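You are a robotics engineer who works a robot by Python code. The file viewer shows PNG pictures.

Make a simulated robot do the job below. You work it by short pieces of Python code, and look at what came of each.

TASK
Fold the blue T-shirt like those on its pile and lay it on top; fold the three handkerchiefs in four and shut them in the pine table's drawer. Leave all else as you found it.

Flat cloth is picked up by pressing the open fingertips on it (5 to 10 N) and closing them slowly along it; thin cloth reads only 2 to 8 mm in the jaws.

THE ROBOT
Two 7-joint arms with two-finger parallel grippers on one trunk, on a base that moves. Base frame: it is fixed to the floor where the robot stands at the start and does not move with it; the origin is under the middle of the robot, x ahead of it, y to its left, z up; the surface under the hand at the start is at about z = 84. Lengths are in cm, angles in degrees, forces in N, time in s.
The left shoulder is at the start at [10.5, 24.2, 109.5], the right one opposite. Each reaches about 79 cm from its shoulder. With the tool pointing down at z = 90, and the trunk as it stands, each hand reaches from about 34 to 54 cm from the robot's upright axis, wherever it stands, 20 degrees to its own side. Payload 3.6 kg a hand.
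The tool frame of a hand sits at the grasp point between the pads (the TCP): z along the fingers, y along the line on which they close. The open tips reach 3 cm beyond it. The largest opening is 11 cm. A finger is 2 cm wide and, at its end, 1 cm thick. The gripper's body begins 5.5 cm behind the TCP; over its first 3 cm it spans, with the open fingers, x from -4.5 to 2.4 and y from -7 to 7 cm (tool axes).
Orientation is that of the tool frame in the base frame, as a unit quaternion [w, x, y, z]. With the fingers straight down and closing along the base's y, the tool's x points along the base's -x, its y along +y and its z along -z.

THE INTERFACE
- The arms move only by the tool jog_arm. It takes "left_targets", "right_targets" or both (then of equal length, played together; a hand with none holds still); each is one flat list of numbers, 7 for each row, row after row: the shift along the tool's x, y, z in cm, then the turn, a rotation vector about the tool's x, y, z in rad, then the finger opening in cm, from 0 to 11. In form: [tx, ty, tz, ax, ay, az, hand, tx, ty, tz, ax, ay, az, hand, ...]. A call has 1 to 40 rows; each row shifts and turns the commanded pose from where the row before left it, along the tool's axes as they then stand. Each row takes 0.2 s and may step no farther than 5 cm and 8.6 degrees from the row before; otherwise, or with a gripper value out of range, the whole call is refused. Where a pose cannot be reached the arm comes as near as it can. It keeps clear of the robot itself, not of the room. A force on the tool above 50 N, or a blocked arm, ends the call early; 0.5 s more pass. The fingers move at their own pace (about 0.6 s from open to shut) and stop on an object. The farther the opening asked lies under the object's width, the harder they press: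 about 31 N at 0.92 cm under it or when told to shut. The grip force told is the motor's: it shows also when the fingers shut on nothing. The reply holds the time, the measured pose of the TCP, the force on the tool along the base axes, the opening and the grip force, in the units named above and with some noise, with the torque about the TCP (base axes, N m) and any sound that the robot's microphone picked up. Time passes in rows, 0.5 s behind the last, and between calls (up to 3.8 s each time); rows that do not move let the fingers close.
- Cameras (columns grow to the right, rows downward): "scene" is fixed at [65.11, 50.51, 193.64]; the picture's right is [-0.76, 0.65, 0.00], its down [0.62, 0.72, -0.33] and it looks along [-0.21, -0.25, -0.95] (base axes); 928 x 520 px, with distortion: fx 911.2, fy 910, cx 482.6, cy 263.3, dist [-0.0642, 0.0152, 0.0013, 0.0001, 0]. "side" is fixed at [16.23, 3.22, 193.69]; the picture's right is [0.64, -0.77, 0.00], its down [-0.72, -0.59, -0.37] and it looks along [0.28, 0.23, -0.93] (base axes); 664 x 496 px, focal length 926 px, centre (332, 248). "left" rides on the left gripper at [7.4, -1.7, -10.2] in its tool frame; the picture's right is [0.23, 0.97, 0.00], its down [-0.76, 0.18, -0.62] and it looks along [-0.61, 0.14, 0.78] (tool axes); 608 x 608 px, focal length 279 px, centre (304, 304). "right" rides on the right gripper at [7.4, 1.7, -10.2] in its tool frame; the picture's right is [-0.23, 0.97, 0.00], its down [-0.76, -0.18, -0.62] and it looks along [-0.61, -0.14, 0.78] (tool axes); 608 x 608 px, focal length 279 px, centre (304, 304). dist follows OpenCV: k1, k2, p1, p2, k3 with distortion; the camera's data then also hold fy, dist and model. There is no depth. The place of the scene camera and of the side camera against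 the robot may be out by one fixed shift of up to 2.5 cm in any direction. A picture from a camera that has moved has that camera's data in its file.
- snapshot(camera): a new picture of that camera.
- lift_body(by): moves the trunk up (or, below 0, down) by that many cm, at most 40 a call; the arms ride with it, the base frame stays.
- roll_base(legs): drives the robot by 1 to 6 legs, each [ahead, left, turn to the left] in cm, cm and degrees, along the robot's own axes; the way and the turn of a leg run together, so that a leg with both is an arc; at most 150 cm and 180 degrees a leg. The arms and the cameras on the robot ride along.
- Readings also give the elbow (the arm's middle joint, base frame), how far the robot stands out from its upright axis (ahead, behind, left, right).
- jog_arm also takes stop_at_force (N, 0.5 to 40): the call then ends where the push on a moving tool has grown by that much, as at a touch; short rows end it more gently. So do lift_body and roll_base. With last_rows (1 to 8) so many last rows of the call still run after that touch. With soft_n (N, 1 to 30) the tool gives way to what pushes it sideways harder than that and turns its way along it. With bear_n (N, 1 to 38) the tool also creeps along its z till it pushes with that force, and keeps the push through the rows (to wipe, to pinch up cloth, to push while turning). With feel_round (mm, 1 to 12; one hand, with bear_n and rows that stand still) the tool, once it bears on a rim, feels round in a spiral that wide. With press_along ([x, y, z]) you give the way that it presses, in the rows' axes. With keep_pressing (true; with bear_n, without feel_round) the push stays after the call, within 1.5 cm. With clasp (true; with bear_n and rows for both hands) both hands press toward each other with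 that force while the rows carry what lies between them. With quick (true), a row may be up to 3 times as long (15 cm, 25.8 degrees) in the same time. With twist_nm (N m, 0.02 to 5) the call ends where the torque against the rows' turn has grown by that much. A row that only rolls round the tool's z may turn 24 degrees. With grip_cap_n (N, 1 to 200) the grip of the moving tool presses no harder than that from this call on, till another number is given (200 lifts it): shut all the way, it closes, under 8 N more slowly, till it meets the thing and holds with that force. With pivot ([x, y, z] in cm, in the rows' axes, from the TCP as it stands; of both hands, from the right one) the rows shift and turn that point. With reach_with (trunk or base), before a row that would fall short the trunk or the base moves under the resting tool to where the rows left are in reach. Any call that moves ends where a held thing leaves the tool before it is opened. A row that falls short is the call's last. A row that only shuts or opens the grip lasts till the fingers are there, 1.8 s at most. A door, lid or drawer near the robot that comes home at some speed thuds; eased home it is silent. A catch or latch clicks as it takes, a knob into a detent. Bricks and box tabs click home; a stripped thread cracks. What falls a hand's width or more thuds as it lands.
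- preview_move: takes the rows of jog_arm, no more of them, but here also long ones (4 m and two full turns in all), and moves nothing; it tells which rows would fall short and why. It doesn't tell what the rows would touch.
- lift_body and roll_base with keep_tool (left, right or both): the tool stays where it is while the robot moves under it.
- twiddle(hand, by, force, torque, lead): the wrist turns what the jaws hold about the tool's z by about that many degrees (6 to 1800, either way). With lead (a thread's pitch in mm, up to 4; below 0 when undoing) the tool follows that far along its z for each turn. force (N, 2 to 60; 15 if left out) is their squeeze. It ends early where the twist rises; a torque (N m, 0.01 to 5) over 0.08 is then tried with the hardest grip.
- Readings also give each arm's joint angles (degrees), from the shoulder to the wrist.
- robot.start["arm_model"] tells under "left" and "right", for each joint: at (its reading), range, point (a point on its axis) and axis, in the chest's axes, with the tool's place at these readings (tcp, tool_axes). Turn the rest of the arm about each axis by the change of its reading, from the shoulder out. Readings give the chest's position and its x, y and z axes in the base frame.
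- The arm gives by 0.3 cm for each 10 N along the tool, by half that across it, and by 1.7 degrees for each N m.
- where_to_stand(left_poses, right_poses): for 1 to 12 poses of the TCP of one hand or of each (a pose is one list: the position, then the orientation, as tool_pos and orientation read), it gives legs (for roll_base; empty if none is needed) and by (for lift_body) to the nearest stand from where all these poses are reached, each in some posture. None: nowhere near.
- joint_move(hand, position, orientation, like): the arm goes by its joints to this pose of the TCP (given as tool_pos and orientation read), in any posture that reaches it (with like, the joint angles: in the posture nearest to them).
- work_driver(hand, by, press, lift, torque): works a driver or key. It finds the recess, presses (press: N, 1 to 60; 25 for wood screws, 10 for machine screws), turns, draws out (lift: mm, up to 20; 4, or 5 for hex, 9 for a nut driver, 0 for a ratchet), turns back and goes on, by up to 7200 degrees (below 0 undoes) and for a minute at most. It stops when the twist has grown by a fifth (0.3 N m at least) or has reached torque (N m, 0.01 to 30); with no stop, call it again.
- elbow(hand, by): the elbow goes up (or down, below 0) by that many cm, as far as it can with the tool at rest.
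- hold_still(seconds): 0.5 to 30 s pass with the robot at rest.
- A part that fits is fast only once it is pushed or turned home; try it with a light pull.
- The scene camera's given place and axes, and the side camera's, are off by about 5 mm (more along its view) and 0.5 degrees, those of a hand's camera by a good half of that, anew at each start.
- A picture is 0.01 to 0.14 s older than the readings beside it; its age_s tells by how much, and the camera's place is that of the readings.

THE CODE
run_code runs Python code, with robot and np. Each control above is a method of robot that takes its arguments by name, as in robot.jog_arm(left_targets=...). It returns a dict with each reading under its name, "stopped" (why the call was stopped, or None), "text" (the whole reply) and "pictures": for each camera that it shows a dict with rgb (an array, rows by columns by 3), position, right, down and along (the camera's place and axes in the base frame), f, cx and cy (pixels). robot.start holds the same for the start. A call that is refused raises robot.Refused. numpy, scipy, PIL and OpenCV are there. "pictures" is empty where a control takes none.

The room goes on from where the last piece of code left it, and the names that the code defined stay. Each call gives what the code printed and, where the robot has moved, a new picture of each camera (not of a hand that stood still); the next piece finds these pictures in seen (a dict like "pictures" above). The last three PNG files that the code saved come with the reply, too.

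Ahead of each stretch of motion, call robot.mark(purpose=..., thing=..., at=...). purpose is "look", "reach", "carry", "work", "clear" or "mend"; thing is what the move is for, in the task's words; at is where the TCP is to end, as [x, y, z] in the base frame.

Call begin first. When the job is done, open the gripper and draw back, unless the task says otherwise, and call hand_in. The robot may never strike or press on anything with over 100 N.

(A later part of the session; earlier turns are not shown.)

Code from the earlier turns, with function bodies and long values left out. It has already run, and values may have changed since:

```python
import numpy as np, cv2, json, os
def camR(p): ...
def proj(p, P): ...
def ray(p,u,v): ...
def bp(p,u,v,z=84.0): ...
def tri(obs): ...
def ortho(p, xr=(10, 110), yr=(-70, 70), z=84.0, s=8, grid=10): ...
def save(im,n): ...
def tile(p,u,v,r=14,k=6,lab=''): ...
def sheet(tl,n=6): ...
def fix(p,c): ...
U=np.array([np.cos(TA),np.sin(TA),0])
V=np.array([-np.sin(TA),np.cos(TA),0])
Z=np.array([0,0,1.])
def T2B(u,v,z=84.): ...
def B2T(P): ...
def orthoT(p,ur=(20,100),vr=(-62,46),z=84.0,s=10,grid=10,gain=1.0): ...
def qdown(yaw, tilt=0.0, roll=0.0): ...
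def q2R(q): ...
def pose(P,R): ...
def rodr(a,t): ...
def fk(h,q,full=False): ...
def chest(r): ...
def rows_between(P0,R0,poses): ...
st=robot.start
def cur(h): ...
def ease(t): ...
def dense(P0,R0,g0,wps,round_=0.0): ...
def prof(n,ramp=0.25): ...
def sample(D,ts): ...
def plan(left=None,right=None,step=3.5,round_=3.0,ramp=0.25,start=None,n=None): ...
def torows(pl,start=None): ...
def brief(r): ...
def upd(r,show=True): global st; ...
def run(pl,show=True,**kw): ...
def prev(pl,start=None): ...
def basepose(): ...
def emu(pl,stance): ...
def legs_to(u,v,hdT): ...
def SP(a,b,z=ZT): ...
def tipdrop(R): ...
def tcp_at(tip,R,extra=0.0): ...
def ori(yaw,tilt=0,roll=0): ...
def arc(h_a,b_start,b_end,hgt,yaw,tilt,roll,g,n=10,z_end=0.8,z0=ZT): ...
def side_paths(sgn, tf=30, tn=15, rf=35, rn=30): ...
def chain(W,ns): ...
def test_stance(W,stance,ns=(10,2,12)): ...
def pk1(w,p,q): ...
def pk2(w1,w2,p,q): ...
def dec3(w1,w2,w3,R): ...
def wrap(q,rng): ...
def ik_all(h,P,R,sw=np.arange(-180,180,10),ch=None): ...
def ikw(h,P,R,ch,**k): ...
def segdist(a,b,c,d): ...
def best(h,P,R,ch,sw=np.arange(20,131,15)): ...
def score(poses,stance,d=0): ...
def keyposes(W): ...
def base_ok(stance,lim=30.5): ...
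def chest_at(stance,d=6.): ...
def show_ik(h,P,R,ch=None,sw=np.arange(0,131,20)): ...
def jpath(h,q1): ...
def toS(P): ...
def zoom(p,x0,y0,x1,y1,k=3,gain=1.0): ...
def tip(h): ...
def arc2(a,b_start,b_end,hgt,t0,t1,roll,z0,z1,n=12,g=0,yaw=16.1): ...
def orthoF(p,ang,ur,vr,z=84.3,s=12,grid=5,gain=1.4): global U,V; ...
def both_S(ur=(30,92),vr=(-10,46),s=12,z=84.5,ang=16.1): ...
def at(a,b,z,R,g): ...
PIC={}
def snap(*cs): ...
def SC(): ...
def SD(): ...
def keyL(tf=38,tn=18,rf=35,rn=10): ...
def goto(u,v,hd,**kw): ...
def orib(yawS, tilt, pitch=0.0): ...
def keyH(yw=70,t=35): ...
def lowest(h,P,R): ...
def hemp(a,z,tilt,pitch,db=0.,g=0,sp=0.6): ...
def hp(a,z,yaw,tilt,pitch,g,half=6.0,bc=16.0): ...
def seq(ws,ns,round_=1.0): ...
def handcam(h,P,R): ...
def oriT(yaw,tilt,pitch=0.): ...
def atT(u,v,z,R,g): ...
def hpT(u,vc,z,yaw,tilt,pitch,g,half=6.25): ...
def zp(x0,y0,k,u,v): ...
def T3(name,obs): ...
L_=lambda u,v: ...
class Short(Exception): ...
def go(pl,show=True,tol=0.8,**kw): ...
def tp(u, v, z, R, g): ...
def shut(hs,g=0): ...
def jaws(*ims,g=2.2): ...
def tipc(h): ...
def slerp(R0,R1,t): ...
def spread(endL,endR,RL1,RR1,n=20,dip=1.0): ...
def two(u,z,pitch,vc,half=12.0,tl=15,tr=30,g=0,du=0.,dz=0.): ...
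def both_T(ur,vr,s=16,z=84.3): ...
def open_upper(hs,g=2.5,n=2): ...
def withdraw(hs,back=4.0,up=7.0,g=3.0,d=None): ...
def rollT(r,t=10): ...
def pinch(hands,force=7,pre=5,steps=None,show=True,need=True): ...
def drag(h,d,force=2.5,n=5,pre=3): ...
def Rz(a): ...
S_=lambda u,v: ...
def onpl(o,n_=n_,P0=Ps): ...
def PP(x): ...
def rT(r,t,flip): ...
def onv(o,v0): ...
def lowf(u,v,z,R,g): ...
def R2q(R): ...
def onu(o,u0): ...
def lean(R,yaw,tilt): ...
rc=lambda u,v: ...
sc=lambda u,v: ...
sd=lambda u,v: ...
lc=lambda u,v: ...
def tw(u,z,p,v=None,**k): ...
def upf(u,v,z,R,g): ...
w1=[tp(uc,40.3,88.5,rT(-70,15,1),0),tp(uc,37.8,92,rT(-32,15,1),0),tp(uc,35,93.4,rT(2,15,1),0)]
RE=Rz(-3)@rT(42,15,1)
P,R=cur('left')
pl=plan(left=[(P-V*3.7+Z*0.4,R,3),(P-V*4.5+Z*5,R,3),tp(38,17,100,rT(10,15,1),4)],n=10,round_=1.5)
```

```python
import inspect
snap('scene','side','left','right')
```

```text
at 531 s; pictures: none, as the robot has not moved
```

```python
save(PIC['scene']['rgb'],'a.png'); save(np.hstack([PIC['left']['rgb'],PIC['right']['rgb']]),'b.png'); save(PIC['side']['rgb'],'c.png')
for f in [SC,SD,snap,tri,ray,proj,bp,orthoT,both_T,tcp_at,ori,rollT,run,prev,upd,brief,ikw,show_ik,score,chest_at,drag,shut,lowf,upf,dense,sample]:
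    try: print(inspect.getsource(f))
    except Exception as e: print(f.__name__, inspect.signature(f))
print(st)
```

```text
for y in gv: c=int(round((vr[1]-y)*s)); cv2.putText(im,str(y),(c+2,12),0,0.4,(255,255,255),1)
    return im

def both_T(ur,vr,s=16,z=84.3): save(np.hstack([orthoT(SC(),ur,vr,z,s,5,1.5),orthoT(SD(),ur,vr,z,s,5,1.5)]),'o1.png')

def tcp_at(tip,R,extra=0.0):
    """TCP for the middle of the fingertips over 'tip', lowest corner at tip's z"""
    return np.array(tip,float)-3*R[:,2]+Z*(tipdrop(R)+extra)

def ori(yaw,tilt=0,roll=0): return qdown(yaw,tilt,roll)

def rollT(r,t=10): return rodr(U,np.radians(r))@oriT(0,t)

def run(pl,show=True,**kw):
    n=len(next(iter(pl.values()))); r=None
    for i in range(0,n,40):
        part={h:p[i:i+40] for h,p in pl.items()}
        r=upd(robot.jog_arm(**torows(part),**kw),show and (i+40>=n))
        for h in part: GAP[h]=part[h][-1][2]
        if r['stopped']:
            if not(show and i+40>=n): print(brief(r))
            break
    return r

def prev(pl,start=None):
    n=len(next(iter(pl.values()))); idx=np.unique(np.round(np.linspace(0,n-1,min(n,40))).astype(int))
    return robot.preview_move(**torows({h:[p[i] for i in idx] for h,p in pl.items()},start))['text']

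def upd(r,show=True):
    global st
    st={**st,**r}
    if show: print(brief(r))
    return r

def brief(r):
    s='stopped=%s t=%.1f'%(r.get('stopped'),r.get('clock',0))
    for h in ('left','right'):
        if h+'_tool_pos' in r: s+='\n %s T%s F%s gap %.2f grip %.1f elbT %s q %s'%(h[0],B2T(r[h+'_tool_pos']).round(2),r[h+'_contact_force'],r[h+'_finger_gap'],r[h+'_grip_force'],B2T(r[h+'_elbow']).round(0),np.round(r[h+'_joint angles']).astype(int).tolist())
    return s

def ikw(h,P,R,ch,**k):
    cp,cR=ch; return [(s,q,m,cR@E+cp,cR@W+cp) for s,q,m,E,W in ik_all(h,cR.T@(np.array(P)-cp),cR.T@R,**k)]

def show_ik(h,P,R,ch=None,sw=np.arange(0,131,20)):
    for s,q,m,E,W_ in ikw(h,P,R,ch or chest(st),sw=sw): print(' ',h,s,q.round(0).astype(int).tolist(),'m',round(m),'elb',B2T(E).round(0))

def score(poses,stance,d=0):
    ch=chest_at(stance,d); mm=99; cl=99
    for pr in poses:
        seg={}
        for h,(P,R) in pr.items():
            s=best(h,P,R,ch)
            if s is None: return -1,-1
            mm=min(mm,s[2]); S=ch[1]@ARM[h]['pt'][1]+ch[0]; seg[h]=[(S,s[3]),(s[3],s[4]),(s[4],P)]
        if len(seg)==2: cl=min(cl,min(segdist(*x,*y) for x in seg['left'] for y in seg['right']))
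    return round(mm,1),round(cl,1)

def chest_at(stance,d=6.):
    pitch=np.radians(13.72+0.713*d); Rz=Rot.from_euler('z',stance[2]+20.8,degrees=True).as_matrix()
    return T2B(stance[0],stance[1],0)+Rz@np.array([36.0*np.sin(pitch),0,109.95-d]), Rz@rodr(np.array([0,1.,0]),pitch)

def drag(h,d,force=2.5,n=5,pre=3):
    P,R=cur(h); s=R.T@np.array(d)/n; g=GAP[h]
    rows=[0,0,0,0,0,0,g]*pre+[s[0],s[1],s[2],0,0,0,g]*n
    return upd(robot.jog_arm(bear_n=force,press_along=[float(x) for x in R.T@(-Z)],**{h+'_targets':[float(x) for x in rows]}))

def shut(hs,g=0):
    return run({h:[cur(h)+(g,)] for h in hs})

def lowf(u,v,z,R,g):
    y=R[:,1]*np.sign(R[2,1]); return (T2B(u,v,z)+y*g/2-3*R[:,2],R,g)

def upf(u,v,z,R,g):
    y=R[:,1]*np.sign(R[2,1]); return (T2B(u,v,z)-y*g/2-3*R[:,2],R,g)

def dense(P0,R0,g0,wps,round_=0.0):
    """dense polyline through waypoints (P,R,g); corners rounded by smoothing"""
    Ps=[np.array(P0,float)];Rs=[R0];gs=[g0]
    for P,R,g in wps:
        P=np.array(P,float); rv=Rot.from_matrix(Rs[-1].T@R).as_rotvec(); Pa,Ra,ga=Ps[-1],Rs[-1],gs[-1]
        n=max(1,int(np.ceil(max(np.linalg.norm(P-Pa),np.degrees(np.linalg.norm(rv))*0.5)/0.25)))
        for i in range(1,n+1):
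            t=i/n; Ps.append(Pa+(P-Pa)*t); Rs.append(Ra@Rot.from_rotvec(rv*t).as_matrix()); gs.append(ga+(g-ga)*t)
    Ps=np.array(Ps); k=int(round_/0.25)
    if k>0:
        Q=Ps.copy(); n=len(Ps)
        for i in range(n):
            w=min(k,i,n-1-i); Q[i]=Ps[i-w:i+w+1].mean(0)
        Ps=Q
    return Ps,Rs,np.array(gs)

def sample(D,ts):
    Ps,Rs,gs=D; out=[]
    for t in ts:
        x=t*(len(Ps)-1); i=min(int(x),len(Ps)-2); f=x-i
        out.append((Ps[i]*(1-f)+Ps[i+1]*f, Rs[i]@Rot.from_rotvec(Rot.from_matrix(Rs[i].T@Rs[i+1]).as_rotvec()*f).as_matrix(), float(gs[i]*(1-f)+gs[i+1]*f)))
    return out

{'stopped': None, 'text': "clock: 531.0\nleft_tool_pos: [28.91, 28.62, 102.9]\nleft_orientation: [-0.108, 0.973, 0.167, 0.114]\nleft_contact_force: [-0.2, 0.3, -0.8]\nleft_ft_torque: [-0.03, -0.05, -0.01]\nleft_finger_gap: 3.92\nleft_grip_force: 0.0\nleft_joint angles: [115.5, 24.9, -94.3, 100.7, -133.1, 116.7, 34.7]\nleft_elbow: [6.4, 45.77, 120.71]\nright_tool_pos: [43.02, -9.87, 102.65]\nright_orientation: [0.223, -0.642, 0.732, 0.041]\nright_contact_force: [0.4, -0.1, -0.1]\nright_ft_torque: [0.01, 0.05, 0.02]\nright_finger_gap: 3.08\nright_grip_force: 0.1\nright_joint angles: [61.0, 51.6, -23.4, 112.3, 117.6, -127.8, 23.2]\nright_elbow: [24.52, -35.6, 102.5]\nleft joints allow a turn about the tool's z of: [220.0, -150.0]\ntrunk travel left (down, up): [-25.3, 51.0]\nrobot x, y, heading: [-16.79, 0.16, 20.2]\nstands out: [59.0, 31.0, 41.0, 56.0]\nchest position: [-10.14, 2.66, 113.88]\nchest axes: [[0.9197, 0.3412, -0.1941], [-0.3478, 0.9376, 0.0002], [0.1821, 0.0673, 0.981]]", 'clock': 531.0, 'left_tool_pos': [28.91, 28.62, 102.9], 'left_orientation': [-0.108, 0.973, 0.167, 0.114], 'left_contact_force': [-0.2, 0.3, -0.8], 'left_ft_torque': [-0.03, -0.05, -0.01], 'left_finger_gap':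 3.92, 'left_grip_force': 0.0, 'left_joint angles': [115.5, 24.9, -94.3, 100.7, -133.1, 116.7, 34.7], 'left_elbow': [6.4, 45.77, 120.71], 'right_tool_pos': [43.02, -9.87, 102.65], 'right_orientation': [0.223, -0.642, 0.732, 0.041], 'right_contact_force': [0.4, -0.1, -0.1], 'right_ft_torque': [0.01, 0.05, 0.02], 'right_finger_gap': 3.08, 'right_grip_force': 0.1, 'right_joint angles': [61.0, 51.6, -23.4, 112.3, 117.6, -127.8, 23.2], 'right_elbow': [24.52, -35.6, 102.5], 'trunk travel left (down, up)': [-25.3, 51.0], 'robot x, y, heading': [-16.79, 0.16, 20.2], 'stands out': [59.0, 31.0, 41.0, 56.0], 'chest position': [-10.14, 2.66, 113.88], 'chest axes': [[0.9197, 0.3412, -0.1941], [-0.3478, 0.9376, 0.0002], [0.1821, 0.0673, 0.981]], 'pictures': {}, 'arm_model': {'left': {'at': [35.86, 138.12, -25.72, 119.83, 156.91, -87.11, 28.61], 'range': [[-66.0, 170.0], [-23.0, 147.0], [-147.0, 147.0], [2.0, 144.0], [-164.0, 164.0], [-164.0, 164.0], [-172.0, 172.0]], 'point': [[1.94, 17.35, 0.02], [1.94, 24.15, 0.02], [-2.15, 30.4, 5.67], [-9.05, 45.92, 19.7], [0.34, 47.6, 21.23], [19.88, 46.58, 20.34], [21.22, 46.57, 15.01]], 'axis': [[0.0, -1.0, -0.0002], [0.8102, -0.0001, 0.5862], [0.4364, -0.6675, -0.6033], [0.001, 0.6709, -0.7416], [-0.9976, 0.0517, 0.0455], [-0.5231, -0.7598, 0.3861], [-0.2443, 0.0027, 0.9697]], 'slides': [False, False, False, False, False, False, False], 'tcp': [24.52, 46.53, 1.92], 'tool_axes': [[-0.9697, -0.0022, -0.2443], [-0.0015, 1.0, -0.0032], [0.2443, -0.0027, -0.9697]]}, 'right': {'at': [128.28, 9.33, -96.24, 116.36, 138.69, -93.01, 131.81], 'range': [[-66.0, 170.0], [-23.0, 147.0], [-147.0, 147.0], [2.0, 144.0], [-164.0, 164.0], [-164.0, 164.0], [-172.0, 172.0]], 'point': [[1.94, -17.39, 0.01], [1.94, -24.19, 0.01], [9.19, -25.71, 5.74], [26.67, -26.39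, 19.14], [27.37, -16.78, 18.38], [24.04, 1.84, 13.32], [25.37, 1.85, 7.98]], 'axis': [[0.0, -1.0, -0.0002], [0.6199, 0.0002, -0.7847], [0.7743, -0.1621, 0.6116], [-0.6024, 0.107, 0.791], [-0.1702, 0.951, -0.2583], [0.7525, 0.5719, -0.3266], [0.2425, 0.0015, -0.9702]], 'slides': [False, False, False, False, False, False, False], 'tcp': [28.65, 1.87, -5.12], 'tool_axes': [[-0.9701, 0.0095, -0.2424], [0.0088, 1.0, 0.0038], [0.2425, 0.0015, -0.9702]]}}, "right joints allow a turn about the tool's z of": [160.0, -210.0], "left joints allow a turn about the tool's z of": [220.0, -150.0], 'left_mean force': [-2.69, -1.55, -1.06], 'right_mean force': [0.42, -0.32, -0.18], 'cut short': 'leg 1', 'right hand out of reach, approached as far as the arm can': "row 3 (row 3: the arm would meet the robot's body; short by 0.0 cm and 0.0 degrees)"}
at 531 s; pictures: a.png, b.png, c.png
```

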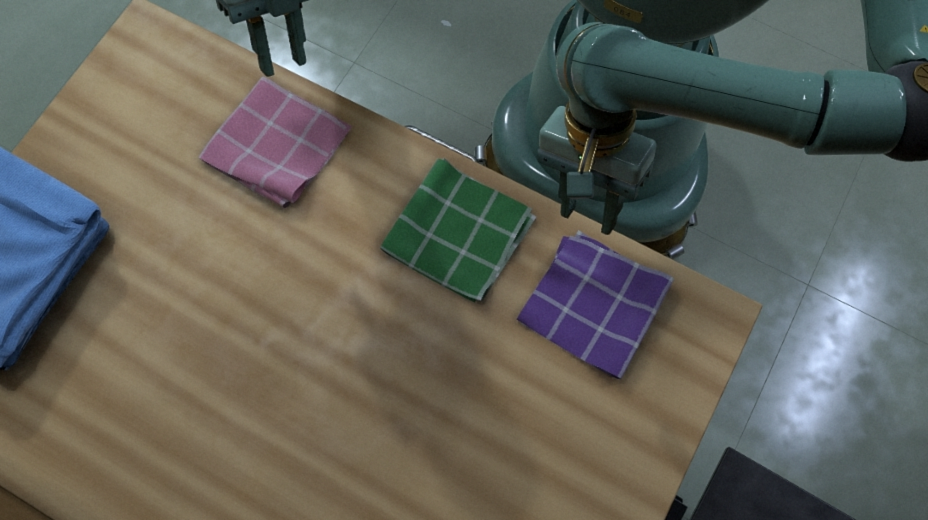

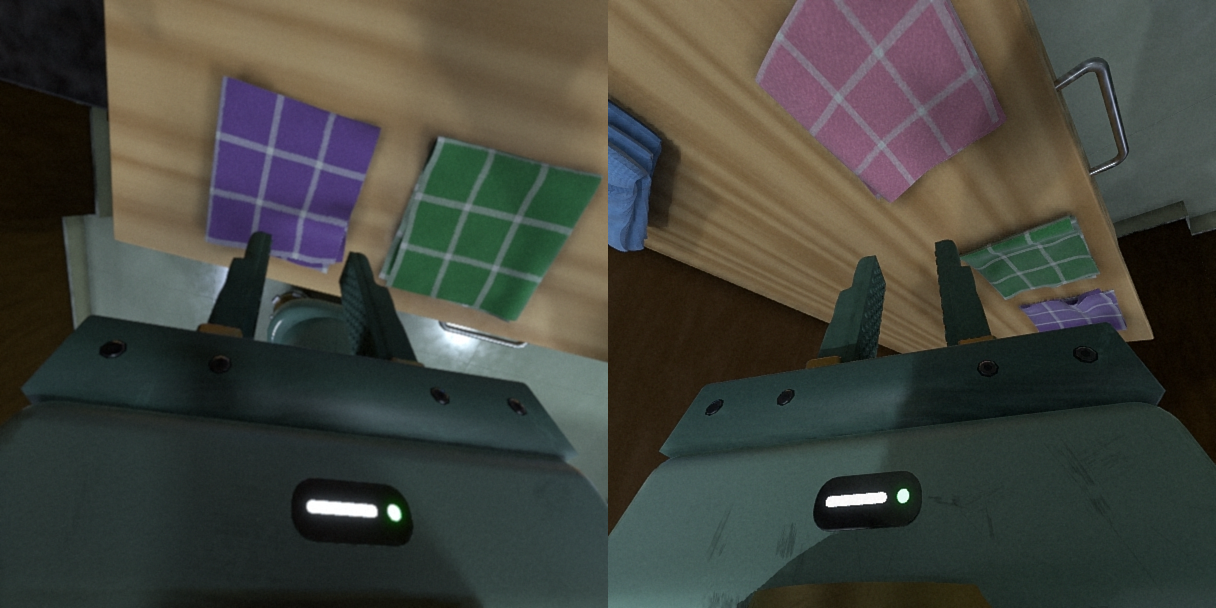

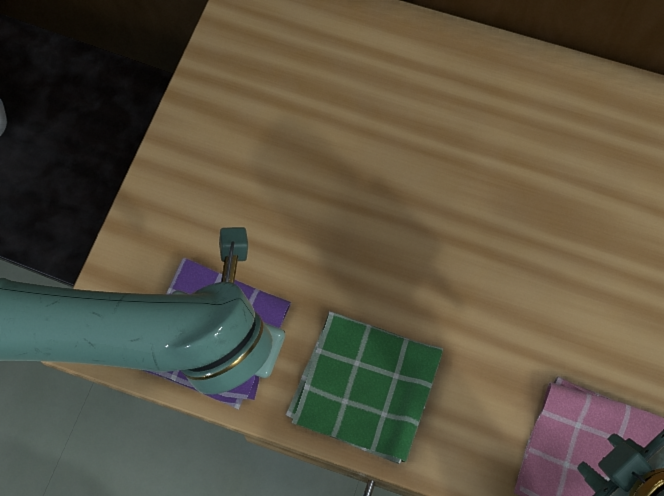

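```python
a=zoom(PIC['right'],430,40,550,200,5,1.6); b=zoom(PIC['left'],425,270,545,430,5,1.6)
save(np.hstack([a,b]),'a.png'); save(zoom(PIC['scene'],395,100,505,190,7,1.5),'b.png')
```

```text
at 531 s; pictures: a.png, b.png
```

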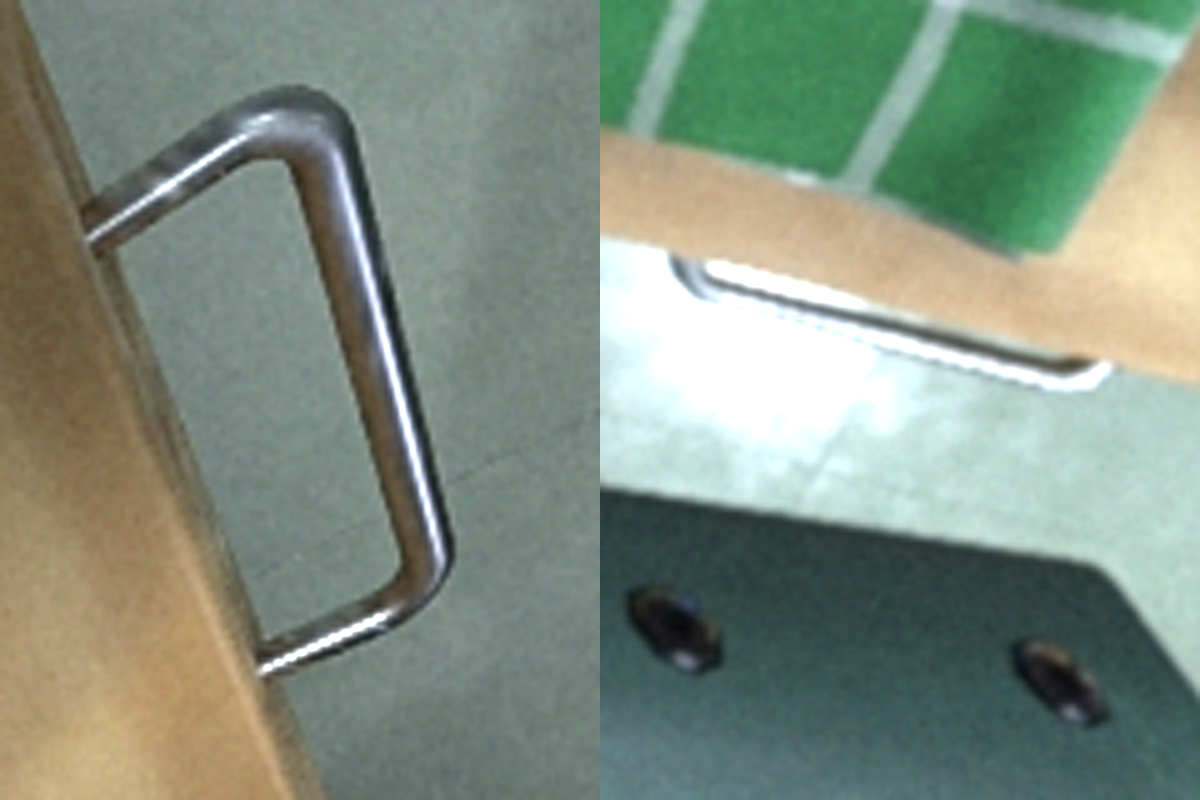

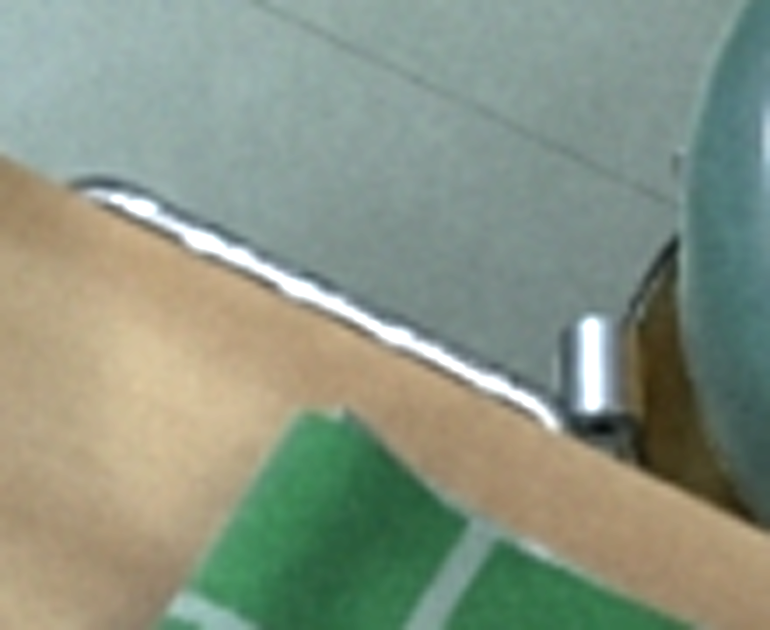

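```python
R_,L_,S_=PIC['right'],PIC['left'],PIC['scene']
A=T3('v-14',[(R_,*zp(430,40,5,302,92)),(L_,*zp(425,270,5,1088-600,386))])
B=T3('v-3',[(R_,*zp(430,40,5,440,591)),(L_,*zp(425,270,5,697-600,279))])
T3('v-14 3',[(R_,*zp(430,40,5,302,92)),(L_,*zp(425,270,5,1088-600,386)),(S_,*zp(395,100,7,85,182))])
for z in (76,77,78,79):
    print(z,'R',B2T(bp(R_,*zp(430,40,5,302,92),z)).round(1),B2T(bp(R_,*zp(430,40,5,440,591),z)).round(1),'L',B2T(bp(L_,*zp(425,270,5,488,386),z)).round(1),B2T(bp(L_,*zp(425,270,5,97,279),z)).round(1),'S',B2T(bp(S_,*zp(395,100,7,320,297),z)).round(1))
print('edge R',B2T(bp(R_,*zp(430,40,5,130,380),84)).round(1),B2T(bp(R_,*zp(430,40,5,260,680),84)).round(1),'L',B2T(bp(L_,*zp(425,270,5,300,313),84.3)).round(1),'S',B2T(bp(S_,*zp(395,100,7,320,318),84)).round(1))
print(B2T(R_['position']),B2T(L_['position']),B2T(S_['position']),B2T(PIC['side']['position']))
save(zoom(PIC['side'],230,420,430,496,5,1.5),'a.png')
```

```text
v-14 [ 28.  -14.9  76.7] [0.21 0.21]
v-3 [28.2 -3.2 77. ] [0.07 0.07]
v-14 3 [ 28.  -14.7  76.6] [0.22 0.34 0.31]
76 R [ 28.2 -14.6  76. ] [28.3 -2.4 76. ] L [ 27.5 -15.5  76. ] [27.8 -3.7 76. ] S [27.9 -9.  76. ]
77 R [ 28.2 -15.1  77. ] [28.3 -3.3 77. ] L [ 27.9 -14.7  77. ] [28.1 -3.2 77. ] S [28.3 -8.7 77. ]
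78 R [ 28.2 -15.6  78. ] [28.3 -4.2 78. ] L [ 28.2 -13.8  78. ] [28.5 -2.7 78. ] S [28.8 -8.5 78. ]
79 R [ 28.2 -16.2  79. ] [28.3 -5.1 79. ] L [ 28.6 -13.   79. ] [28.9 -2.1 79. ] S [29.2 -8.2 79. ]
edge R [ 31.2 -16.5  84. ] [31.1 -9.5 84. ] L [31.1 -4.  84.3] S [31.6 -6.5 84. ]
[ 28.4963863  -32.13354739 108.67      ] [ 41.65652054  16.22492825 114.84      ] [ 76.82024426  24.36881761 193.64      ] [ 15.61925172  -2.75613422 193.69      ]
at 531 s; pictures: a.png
```

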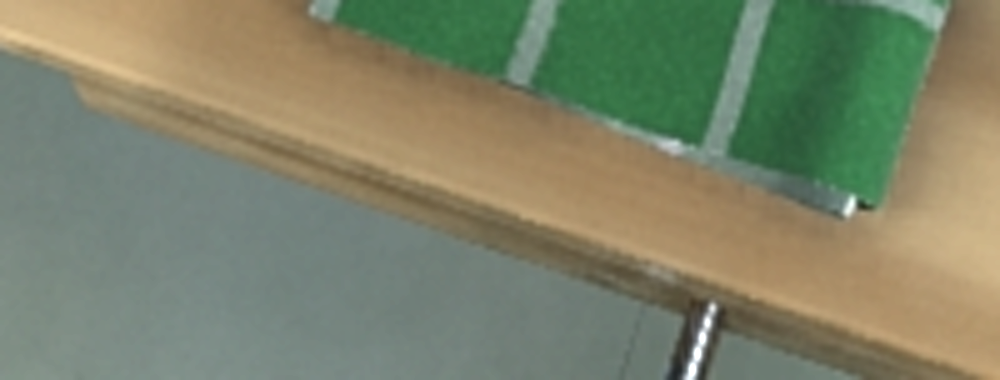

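```python
import linecache
fn=go.__code__.co_filename; print(fn, pinch.__code__.co_filename, drag.__code__.co_filename)
import re
pat=re.sub(r'\d+',r'(\\d+)',re.escape(fn))
ks=sorted([(int(re.fullmatch(pat,k).group(1)),k) for k in list(linecache.cache) if re.fullmatch(pat,k)])
print(len(ks))
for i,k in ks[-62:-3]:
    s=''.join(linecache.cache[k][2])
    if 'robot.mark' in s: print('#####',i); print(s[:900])
```

```text
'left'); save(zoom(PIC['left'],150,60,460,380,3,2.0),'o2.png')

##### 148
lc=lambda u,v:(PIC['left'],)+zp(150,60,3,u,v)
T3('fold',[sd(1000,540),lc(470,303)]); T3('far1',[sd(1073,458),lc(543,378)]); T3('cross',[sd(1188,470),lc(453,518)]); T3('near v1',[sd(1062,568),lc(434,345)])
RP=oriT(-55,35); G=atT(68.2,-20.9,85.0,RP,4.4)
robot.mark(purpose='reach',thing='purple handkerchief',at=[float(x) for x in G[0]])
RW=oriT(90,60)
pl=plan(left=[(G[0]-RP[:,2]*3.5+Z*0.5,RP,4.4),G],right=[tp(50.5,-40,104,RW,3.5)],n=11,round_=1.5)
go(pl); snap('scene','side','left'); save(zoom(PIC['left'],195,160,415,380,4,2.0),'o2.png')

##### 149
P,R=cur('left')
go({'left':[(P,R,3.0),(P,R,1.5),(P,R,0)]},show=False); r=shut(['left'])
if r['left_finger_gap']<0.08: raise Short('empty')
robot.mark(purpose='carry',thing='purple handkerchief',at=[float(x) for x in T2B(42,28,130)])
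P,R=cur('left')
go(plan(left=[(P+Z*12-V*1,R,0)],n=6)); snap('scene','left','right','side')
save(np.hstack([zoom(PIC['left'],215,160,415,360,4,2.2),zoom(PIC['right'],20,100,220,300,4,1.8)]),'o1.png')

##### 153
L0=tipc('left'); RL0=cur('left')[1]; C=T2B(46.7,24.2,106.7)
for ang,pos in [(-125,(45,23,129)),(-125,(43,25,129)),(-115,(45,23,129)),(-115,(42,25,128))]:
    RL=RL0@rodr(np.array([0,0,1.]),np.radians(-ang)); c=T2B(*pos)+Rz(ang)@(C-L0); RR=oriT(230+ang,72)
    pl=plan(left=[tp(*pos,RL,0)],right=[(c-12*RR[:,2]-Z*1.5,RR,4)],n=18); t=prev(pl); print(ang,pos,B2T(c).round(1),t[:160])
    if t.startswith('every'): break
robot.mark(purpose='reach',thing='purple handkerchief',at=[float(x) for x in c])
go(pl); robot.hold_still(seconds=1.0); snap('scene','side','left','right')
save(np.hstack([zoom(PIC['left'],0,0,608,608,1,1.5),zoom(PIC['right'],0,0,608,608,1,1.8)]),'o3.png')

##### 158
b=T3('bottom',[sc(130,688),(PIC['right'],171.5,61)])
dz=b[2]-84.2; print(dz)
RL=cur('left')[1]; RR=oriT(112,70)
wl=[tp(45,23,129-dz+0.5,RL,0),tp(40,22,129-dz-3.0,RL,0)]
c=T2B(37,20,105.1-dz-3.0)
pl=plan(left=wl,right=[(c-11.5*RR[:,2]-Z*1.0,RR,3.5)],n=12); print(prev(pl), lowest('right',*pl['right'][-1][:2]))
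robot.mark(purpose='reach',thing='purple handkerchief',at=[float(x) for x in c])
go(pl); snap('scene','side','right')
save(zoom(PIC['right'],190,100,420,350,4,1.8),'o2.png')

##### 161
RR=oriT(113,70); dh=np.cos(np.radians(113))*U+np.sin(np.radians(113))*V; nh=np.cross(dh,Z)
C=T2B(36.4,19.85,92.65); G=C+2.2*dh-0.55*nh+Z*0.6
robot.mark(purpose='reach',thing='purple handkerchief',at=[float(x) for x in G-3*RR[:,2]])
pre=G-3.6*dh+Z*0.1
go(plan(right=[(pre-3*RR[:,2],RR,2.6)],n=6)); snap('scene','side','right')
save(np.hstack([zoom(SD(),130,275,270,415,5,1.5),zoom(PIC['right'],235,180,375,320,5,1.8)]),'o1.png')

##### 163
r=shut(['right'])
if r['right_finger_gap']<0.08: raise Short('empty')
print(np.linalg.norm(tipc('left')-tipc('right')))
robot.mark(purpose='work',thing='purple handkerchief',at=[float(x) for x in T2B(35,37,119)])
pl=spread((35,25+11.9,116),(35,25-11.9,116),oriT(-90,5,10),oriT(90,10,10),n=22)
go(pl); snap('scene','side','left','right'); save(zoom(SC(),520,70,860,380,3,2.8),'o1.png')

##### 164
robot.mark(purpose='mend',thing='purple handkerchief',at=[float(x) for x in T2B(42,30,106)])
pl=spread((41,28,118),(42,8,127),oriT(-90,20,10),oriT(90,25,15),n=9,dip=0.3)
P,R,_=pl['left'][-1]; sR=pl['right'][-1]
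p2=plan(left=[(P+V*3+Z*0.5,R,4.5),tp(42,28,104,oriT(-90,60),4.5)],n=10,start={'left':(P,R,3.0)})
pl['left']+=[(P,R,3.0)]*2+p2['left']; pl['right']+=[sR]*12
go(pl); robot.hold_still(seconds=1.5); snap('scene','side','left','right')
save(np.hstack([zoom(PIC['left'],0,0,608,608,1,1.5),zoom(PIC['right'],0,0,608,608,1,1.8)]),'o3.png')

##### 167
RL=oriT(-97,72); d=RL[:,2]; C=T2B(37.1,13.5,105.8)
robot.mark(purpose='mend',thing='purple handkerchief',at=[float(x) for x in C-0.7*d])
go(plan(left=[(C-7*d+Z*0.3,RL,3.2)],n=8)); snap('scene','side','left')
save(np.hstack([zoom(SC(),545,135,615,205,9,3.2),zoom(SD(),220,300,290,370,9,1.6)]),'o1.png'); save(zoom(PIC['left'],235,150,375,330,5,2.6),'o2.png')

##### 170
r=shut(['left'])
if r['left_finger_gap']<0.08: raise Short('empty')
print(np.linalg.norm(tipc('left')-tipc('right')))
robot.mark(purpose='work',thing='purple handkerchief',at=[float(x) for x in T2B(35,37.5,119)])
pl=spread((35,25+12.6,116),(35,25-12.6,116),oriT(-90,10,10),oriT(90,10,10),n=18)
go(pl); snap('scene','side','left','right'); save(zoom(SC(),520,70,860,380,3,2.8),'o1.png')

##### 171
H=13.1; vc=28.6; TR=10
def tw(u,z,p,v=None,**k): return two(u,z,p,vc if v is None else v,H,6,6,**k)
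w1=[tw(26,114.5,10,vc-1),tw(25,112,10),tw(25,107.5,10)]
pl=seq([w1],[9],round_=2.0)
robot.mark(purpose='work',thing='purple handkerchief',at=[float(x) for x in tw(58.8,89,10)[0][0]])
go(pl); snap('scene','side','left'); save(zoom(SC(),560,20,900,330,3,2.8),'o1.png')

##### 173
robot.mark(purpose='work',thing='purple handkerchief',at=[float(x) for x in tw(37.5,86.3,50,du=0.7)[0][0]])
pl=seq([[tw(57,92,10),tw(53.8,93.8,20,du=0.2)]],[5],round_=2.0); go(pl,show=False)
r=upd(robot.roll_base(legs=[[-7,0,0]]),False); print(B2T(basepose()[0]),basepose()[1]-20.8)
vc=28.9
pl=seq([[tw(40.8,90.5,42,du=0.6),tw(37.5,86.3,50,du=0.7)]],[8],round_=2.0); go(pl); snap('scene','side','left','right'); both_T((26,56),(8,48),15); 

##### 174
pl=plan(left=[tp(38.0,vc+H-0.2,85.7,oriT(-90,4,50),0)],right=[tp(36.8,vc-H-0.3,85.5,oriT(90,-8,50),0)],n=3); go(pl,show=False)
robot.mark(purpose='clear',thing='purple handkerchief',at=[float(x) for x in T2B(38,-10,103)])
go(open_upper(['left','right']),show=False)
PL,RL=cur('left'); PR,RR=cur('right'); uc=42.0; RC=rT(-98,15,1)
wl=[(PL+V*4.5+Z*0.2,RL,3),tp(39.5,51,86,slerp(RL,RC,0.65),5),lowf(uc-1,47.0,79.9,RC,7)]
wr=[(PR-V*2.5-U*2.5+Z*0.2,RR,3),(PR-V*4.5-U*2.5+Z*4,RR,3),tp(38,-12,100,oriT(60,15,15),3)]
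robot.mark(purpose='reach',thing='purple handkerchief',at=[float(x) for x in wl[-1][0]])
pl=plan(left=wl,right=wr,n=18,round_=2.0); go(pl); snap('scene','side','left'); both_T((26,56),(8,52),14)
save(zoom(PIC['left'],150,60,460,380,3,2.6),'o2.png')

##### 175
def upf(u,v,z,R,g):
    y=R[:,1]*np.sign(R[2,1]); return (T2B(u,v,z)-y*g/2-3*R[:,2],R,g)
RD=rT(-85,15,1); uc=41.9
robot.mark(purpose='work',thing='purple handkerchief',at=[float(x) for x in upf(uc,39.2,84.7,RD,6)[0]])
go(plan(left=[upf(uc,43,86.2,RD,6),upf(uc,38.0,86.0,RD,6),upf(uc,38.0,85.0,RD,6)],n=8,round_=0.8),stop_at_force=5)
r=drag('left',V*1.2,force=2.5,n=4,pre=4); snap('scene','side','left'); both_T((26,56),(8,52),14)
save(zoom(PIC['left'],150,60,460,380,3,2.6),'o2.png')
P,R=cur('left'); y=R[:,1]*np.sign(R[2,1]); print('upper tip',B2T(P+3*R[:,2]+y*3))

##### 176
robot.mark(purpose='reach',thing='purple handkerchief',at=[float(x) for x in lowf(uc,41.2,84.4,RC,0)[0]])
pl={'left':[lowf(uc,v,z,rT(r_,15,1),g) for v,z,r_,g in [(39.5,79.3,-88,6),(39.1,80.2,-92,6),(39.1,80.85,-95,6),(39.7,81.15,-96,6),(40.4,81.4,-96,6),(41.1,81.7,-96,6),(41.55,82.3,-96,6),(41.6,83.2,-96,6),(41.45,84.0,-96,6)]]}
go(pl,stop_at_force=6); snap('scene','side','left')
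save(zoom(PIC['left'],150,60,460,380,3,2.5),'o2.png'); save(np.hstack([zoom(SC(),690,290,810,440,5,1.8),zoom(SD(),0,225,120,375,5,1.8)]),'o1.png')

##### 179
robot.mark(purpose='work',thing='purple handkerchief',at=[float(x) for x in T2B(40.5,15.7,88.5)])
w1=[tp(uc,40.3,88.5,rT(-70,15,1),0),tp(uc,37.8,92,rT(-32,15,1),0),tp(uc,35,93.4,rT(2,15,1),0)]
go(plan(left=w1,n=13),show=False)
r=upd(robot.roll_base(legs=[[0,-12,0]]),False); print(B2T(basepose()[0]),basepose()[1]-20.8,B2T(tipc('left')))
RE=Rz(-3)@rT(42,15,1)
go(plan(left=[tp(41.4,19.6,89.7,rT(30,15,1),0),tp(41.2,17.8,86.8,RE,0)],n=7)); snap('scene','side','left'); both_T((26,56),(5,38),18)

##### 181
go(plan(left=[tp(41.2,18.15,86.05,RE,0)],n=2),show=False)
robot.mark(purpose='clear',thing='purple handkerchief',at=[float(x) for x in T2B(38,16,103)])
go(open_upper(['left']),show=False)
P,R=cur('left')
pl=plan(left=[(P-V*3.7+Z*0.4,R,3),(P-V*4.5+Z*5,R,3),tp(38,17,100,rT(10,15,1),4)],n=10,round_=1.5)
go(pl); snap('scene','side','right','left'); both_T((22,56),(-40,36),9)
at 531 s; pictures: none, as the robot has not moved
```

```python
BAR=T2B(28.2,-9.0,76.9)
def hpose(pull,pitch,tilt=0,depth=1.7,g=3.0):
    R=oriT(90,tilt,pitch); return (BAR-U*pull-(3-depth)*R[:,2],R,g)
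def asif(stance,w):
    b,hd=basepose(); Q=Rz(hd-20.8-stance[2]); P,R,g=w
    return (b+Q@(P-T2B(stance[0],stance[1],0)),Q@R,g)
print(B2T(hpose(0,75)[1][:,2]),B2T(hpose(0,75)[1][:,0]))
for stance in [(-19,6,0),(-19,14,0),(-22,14,0),(-19,18,0),(-26,10,0)]:
  for pitch,tilt in [(75,0),(75,15),(65,20),(85,10)]:
    R=oriT(90,tilt,pitch)
    ws=[tp(22,-14,97,slerp(cur('right')[1],R,0.6),3),hpose(7,pitch,tilt),hpose(0,pitch,tilt),hpose(28,pitch,tilt)]
    ws=[asif(stance,w) for w in ws]
    p1=plan(right=ws[:3],n=24); p2=plan(right=ws[3:],n=14,start={'right':ws[2]},ramp=0)
    t=prev({'right':p1['right']+p2['right']})
    print(stance,pitch,tilt,[score([{'right':hpose(x,pitch,tilt)[:2]}],stance,-4)[0] for x in (0,14,28)],t[:200])
```

```text
[ 9.65925826e-01 -5.92233103e-19 -2.58819045e-01] [-4.05663406e-17 -1.00000000e+00 -1.10430069e-16]
(-19, 6, 0) 75 0 [np.float64(12.4), -1, -1] right hand would fall short: row 7, 8, 9, 10, 11, 12, 13, 14, 15, 16, 17, 18, 19, 28, 29, 30, 31, 32, 33, 34, 35, 36, 37, 38 (row 7: joint 4 at its end (1 is at the shoulder); short by 1.4 cm and 3.0 
(-19, 6, 0) 75 15 [np.float64(15.2), -1, -1] right hand would fall short: row 7, 8, 9, 10, 11, 12, 13, 14, 15, 16, 17, 18, 19, 28, 29, 30, 31, 32, 33, 34, 35, 36, 37, 38 (row 7: joint 4 at its end (1 is at the shoulder); short by 1.0 cm and 2.0 
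(-19, 6, 0) 65 20 [np.float64(25.4), np.float64(6.0), -1] right hand would fall short: row 7, 8, 9, 10, 11, 12, 13, 14, 15, 16, 17, 18, 28, 29, 30, 31, 32, 33, 34, 35, 36, 37, 38 (row 7: joint 4 at its end (1 is at the shoulder); short by 0.9 cm and 2.0 degr
(-19, 6, 0) 85 10 [np.float64(14.4), -1, -1] right hand would fall short: row 7, 8, 9, 10, 11, 12, 13, 14, 15, 16, 17, 18, 19, 27, 28, 29, 30, 31, 32, 33, 34, 35, 36, 37, 38 (row 7: joint 4 at its end (1 is at the shoulder); short by 1.2 cm and 
(-19, 14, 0) 75 0 [np.float64(27.8), -1, -1] right hand would fall short: row 7, 8, 9, 10, 11, 12, 13, 14, 15, 16, 17, 18, 19, 28, 29, 30, 31, 32, 33, 34, 35, 36, 37, 38 (row 7: joint 4 at its end (1 is at the shoulder); short by 0.7 cm and 2.0 
(-19, 14, 0) 75 15 [np.float64(29.5), np.float64(17.7), np.float64(6.3)] right hand would fall short: row 8, 9, 10, 11, 12, 13, 14, 15, 16, 17, 18, 19, 28, 29, 30, 31, 32, 33, 34, 35, 36, 37, 38 (row 8: joint 4 at its end (1 is at the shoulder); short by 2.0 cm and 5.0 deg
(-19, 14, 0) 65 20 [np.float64(26.3), np.float64(12.6), np.float64(7.8)] right hand would fall short: row 8, 9, 10, 11, 12, 13, 14, 15, 16, 17, 18, 28, 29, 30, 31, 32, 33, 34, 35, 36, 37, 38 (row 8: joint 4 at its end (1 is at the shoulder); short by 1.7 cm and 4.0 degrees
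(-19, 14, 0) 85 10 [np.float64(23.3), -1, np.float64(7.0)] right hand would fall short: row 7, 8, 9, 10, 11, 12, 13, 14, 15, 16, 17, 18, 19, 27, 28, 29, 30, 31, 32, 33, 34, 35, 36, 37, 38 (row 7: joint 4 at its end (1 is at the shoulder); short by 0.4 cm and 
(-22, 14, 0) 75 0 [np.float64(31.7), -1, -1] right hand would fall short: row 8, 9, 10, 11, 12, 13, 14, 15, 16, 17, 18, 19, 28, 29, 30, 31, 32, 33, 34, 35, 36, 37, 38 (row 8: joint 4 at its end (1 is at the shoulder); short by 1.1 cm and 3.0 deg
(-22, 14, 0) 75 15 [np.float64(33.5), np.float64(19.1), np.float64(17.6)] right hand would fall short: row 8, 9, 10, 11, 12, 13, 14, 15, 16, 17, 18, 19, 28, 29, 30, 31, 32, 33, 34, 35, 36, 37, 38 (row 8: joint 4 at its end (1 is at the shoulder); short by 0.5 cm and 1.0 deg
(-22, 14, 0) 65 20 [np.float64(30.8), np.float64(14.5), np.float64(11.2)] right hand would fall short: row 9, 10, 11, 12, 13, 14, 29, 30, 31, 32, 33, 34, 35, 36, 37, 38 (row 9: joint 4 at its end (1 is at the shoulder); short by 1.4 cm and 4.0 degrees; another posture of th
(-22, 14, 0) 85 10 [np.float64(23.6), np.float64(6.3), np.float64(18.9)] right hand would fall short: row 8, 9, 10, 11, 12, 13, 14, 15, 16, 17, 18, 19, 28, 29, 30, 31, 32, 33, 34, 35, 36, 37, 38 (row 8: joint 4 at its end (1 is at the shoulder); short by 0.8 cm and 3.0 deg
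(-19, 18, 0) 75 0 [np.float64(28.0), np.float64(16.7), np.float64(5.1)] right hand would fall short: row 8, 9, 10, 11, 12, 13, 14, 15, 16, 17, 18, 19, 28, 29, 30, 31, 32, 33, 34, 35, 36, 37, 38 (row 8: joint 4 at its end (1 is at the shoulder); short by 2.1 cm and 5.0 deg
(-19, 18, 0) 75 15 [np.float64(29.9), np.float64(19.3), np.float64(8.6)] right hand would fall short: row 8, 9, 10, 11, 12, 13, 14, 15, 16, 17, 18, 19, 28, 29, 30, 31, 32, 33, 34, 35, 36, 37, 38 (row 8: joint 4 at its end (1 is at the shoulder); short by 1.2 cm and 3.0 deg
(-19, 18, 0) 65 20 [np.float64(27.2), np.float64(14.8), np.float64(9.6)] right hand would fall short: row 8, 9, 10, 11, 12, 13, 14, 15, 16, 17, 18, 28, 29, 30, 31, 32, 33, 34, 35, 36, 37, 38 (row 8: joint 4 at its end (1 is at the shoulder); short by 0.6 cm and 1.0 degrees
(-19, 18, 0) 85 10 [np.float64(30.6), np.float64(25.7), np.float64(11.4)] right hand would fall short: row 8, 9, 10, 11, 12, 13, 14, 15, 16, 17, 18, 19, 27, 28, 29, 30, 31, 32, 33, 34, 35, 36, 37, 38 (row 8: joint 4 at its end (1 is at the shoulder); short by 1.6 cm and 4.0
(-26, 10, 0) 75 0 [np.float64(35.9), np.float64(8.0), -1] right hand would fall short: row 9, 10, 11, 12, 13, 14, 15, 29, 30, 31, 32, 33, 34, 35, 36, 37, 38 (row 9: joint 4 at its end (1 is at the shoulder); short by 0.9 cm and 3.0 degrees; another posture o
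(-26, 10, 0) 75 15 [np.float64(39.2), np.float64(16.0), -1] right hand would fall short: row 9, 10, 11, 12, 34, 35, 36, 37, 38 (row 9: joint 4 at its end (1 is at the shoulder); short by 0.3 cm and 1.0 degrees; another posture of the arm reaches the last pose;
(-26, 10, 0) 65 20 [np.float64(36.5), np.float64(16.9), np.float64(9.5)] right hand would fall short: row 10 (row 10: joint 4 at its end (1 is at the shoulder); short by 0.5 cm and 1.0 degrees; another posture of the arm reaches the last pose; with reach_with the robot loo
(-26, 10, 0) 85 10 [np.float64(21.3), -1, -1] right hand would fall short: row 9, 10, 11, 12, 13, 14, 15, 16, 29, 30, 31, 32, 33, 34, 35, 36, 37, 38 (row 9: joint 4 at its end (1 is at the shoulder); short by 0.7 cm and 3.0 degrees; another postu
at 531 s; pictures: scene, side
```

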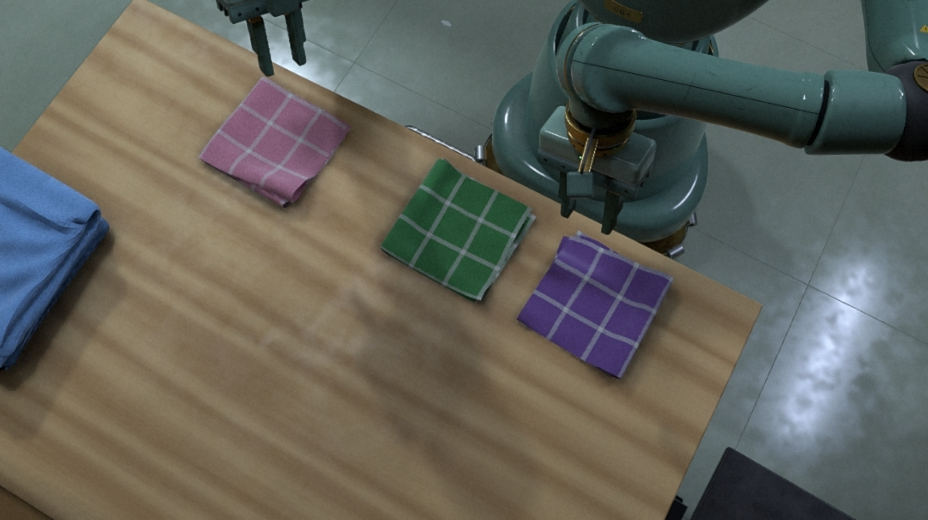

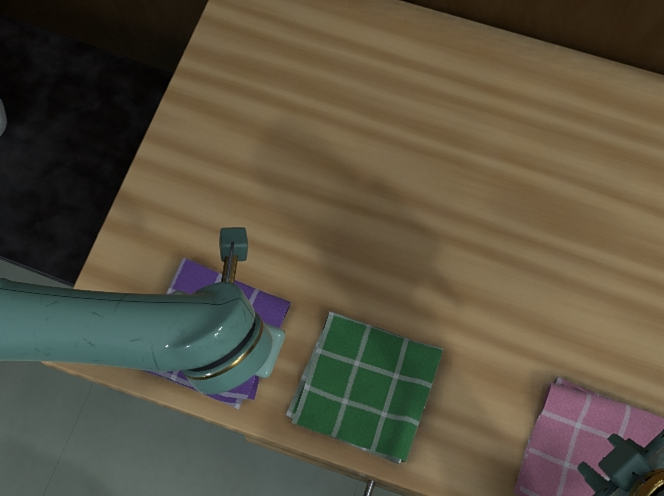

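```python
Pn,Rn=cur('right')
for stance in [(-30,10,0),(-30,14,0),(-34,6,0),(-34,10,0),(-34,14,0),(-38,6,0),(-38,10,0)]:
  for pitch,tilt in [(75,0),(75,15),(65,10)]:
    R=oriT(90,tilt,pitch)
    ws=[hpose(6,pitch,tilt),hpose(0,pitch,tilt),hpose(28,pitch,tilt)]
    ws=[asif(stance,w) for w in ws]
    p1=plan(right=ws[:2],n=20); p2=plan(right=ws[2:],n=14,start={'right':ws[1]},ramp=0)
    t=prev({'right':p1['right']+p2['right']})
    print(stance,pitch,tilt,[float(score([{'right':hpose(x,pitch,tilt)[:2]}],stance,-4)[0]) for x in (0,14,28)],t[:170])
```

```text
(-30, 10, 0) 75 0 [38.1, 11.6, -1.0] every row is in reach
(-30, 10, 0) 75 15 [42.7, 17.2, -1.0] every row is in reach
(-30, 10, 0) 65 10 [40.8, 19.6, -1.0] every row is in reach
(-30, 14, 0) 75 0 [41.3, 15.3, -1.0] every row is in reach
(-30, 14, 0) 75 15 [24.9, 25.9, 16.8] every row is in reach
(-30, 14, 0) 65 10 [41.9, 19.7, 9.2] every row is in reach
(-34, 6, 0) 75 0 [37.9, 13.2, -1.0] every row is in reach
(-34, 6, 0) 75 15 [40.9, 15.8, -1.0] every row is in reach
(-34, 6, 0) 65 10 [40.1, 25.8, 1.1] every row is in reach
(-34, 10, 0) 75 0 [39.9, 14.6, -1.0] every row is in reach
(-34, 10, 0) 75 15 [43.6, 30.2, -1.0] every row is in reach
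(-34, 10, 0) 65 10 [42.1, 24.8, 7.2] every row is in reach
(-34, 14, 0) 75 0 [42.5, 29.0, -1.0] every row is in reach
(-34, 14, 0) 75 15 [26.2, 30.7, 18.1] every row is in reach
(-34, 14, 0) 65 10 [44.6, 24.9, 10.8] every row is in reach
(-38, 6, 0) 75 0 [39.7, 16.2, -1.0] every row is in reach
(-38, 6, 0) 75 15 [25.4, 36.4, 8.1] every row is in reach
(-38, 6, 0) 65 10 [25.0, 31.9, 6.1] every row is in reach
(-38, 10, 0) 75 0 [41.4, 34.7, -1.0] every row is in reach
(-38, 10, 0) 75 15 [26.4, 36.0, 15.5] every row is in reach
(-38, 10, 0) 65 10 [25.4, 30.9, 13.5] every row is in reach
at 531 s; pictures: scene, side
```

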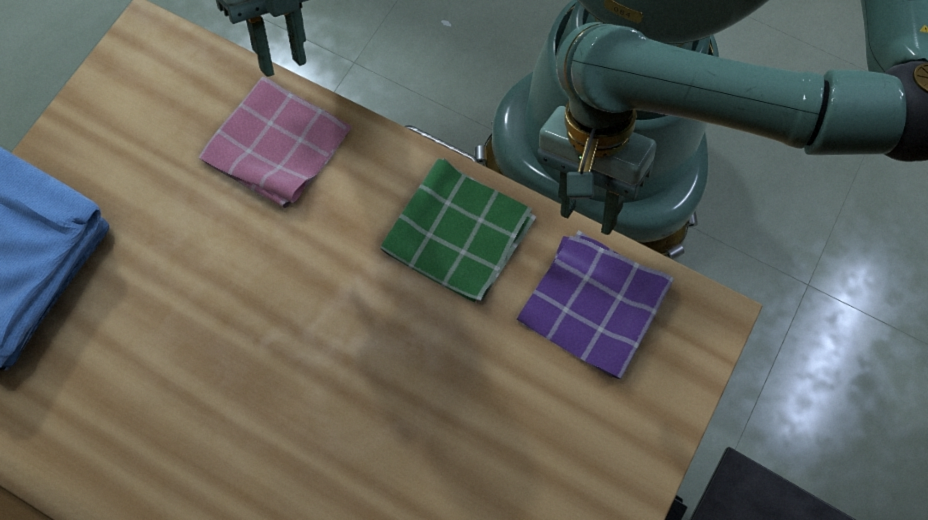

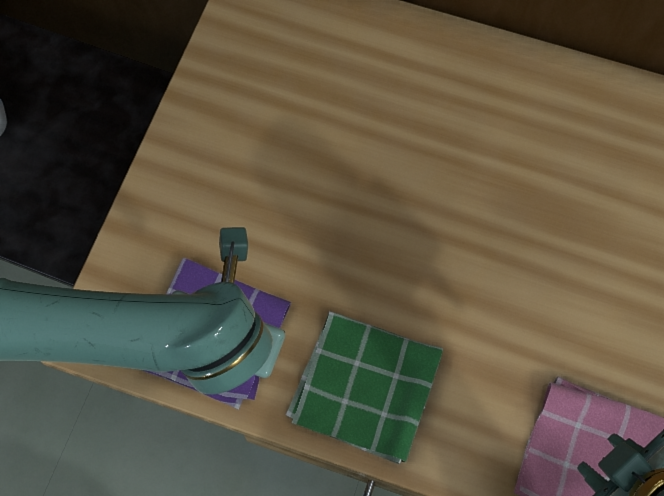

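```python
print(B2T(basepose()[0]), st['clock'])
PIT,TIL=72,8
robot.mark(purpose='reach',thing="pine table's drawer handle",at=[float(x) for x in hpose(0,PIT,TIL)[0]])
r=goto(-32,12,0)
print(brief(r))
pl=plan(right=[hpose(9,PIT,TIL),hpose(5,PIT,TIL)],n=16,round_=3)
print([B2T(p[0]+3*p[1][:,2]).round(0).tolist() for p in pl['right']][::2])
go(pl); snap('scene','side','right')
save(zoom(PIC['right'],0,0,608,608,1.5,1.8),'o1.png')
```

```text
[-15.63890599   6.11181801   0.        ] 531.0
base [-32.2  12.    0. ] 0.1 None
stopped=None t=532.7
 l T[ 20.62  22.92 102.96] F[-0.1, 0.3, -0.5] gap 3.92 grip 0.1 elbT [  6.  47. 121.] q [116, 25, -94, 101, -133, 117, 35]
 r T[ 20.56 -18.07 102.68] F[0.4, -0.4, -0.2] gap 3.08 grip 0.1 elbT [ -6. -36. 103.] q [61, 52, -23, 112, 118, -128, 23]
[[22.0, -17.0, 99.0], [22.0, -16.0, 97.0], [22.0, -15.0, 93.0], [21.0, -13.0, 88.0], [21.0, -12.0, 84.0], [21.0, -10.0, 80.0], [22.0, -9.0, 77.0], [24.0, -9.0, 76.0]]
stopped=None t=536.3
 l T[ 20.69  22.88 102.9 ] F[0.2, 0.3, -0.5] gap 3.92 grip 0.0 elbT [  6.  47. 121.] q [116, 25, -94, 101, -133, 117, 35]
 r T[22.02 -9.13 77.24] F[1.7, -1.8, -0.9] gap 3.08 grip 0.1 elbT [-22. -24.  85.] q [8, 25, -23, 106, -13, -32, -34]
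at 536 s; pictures: scene, right, left, side, o1.png
```

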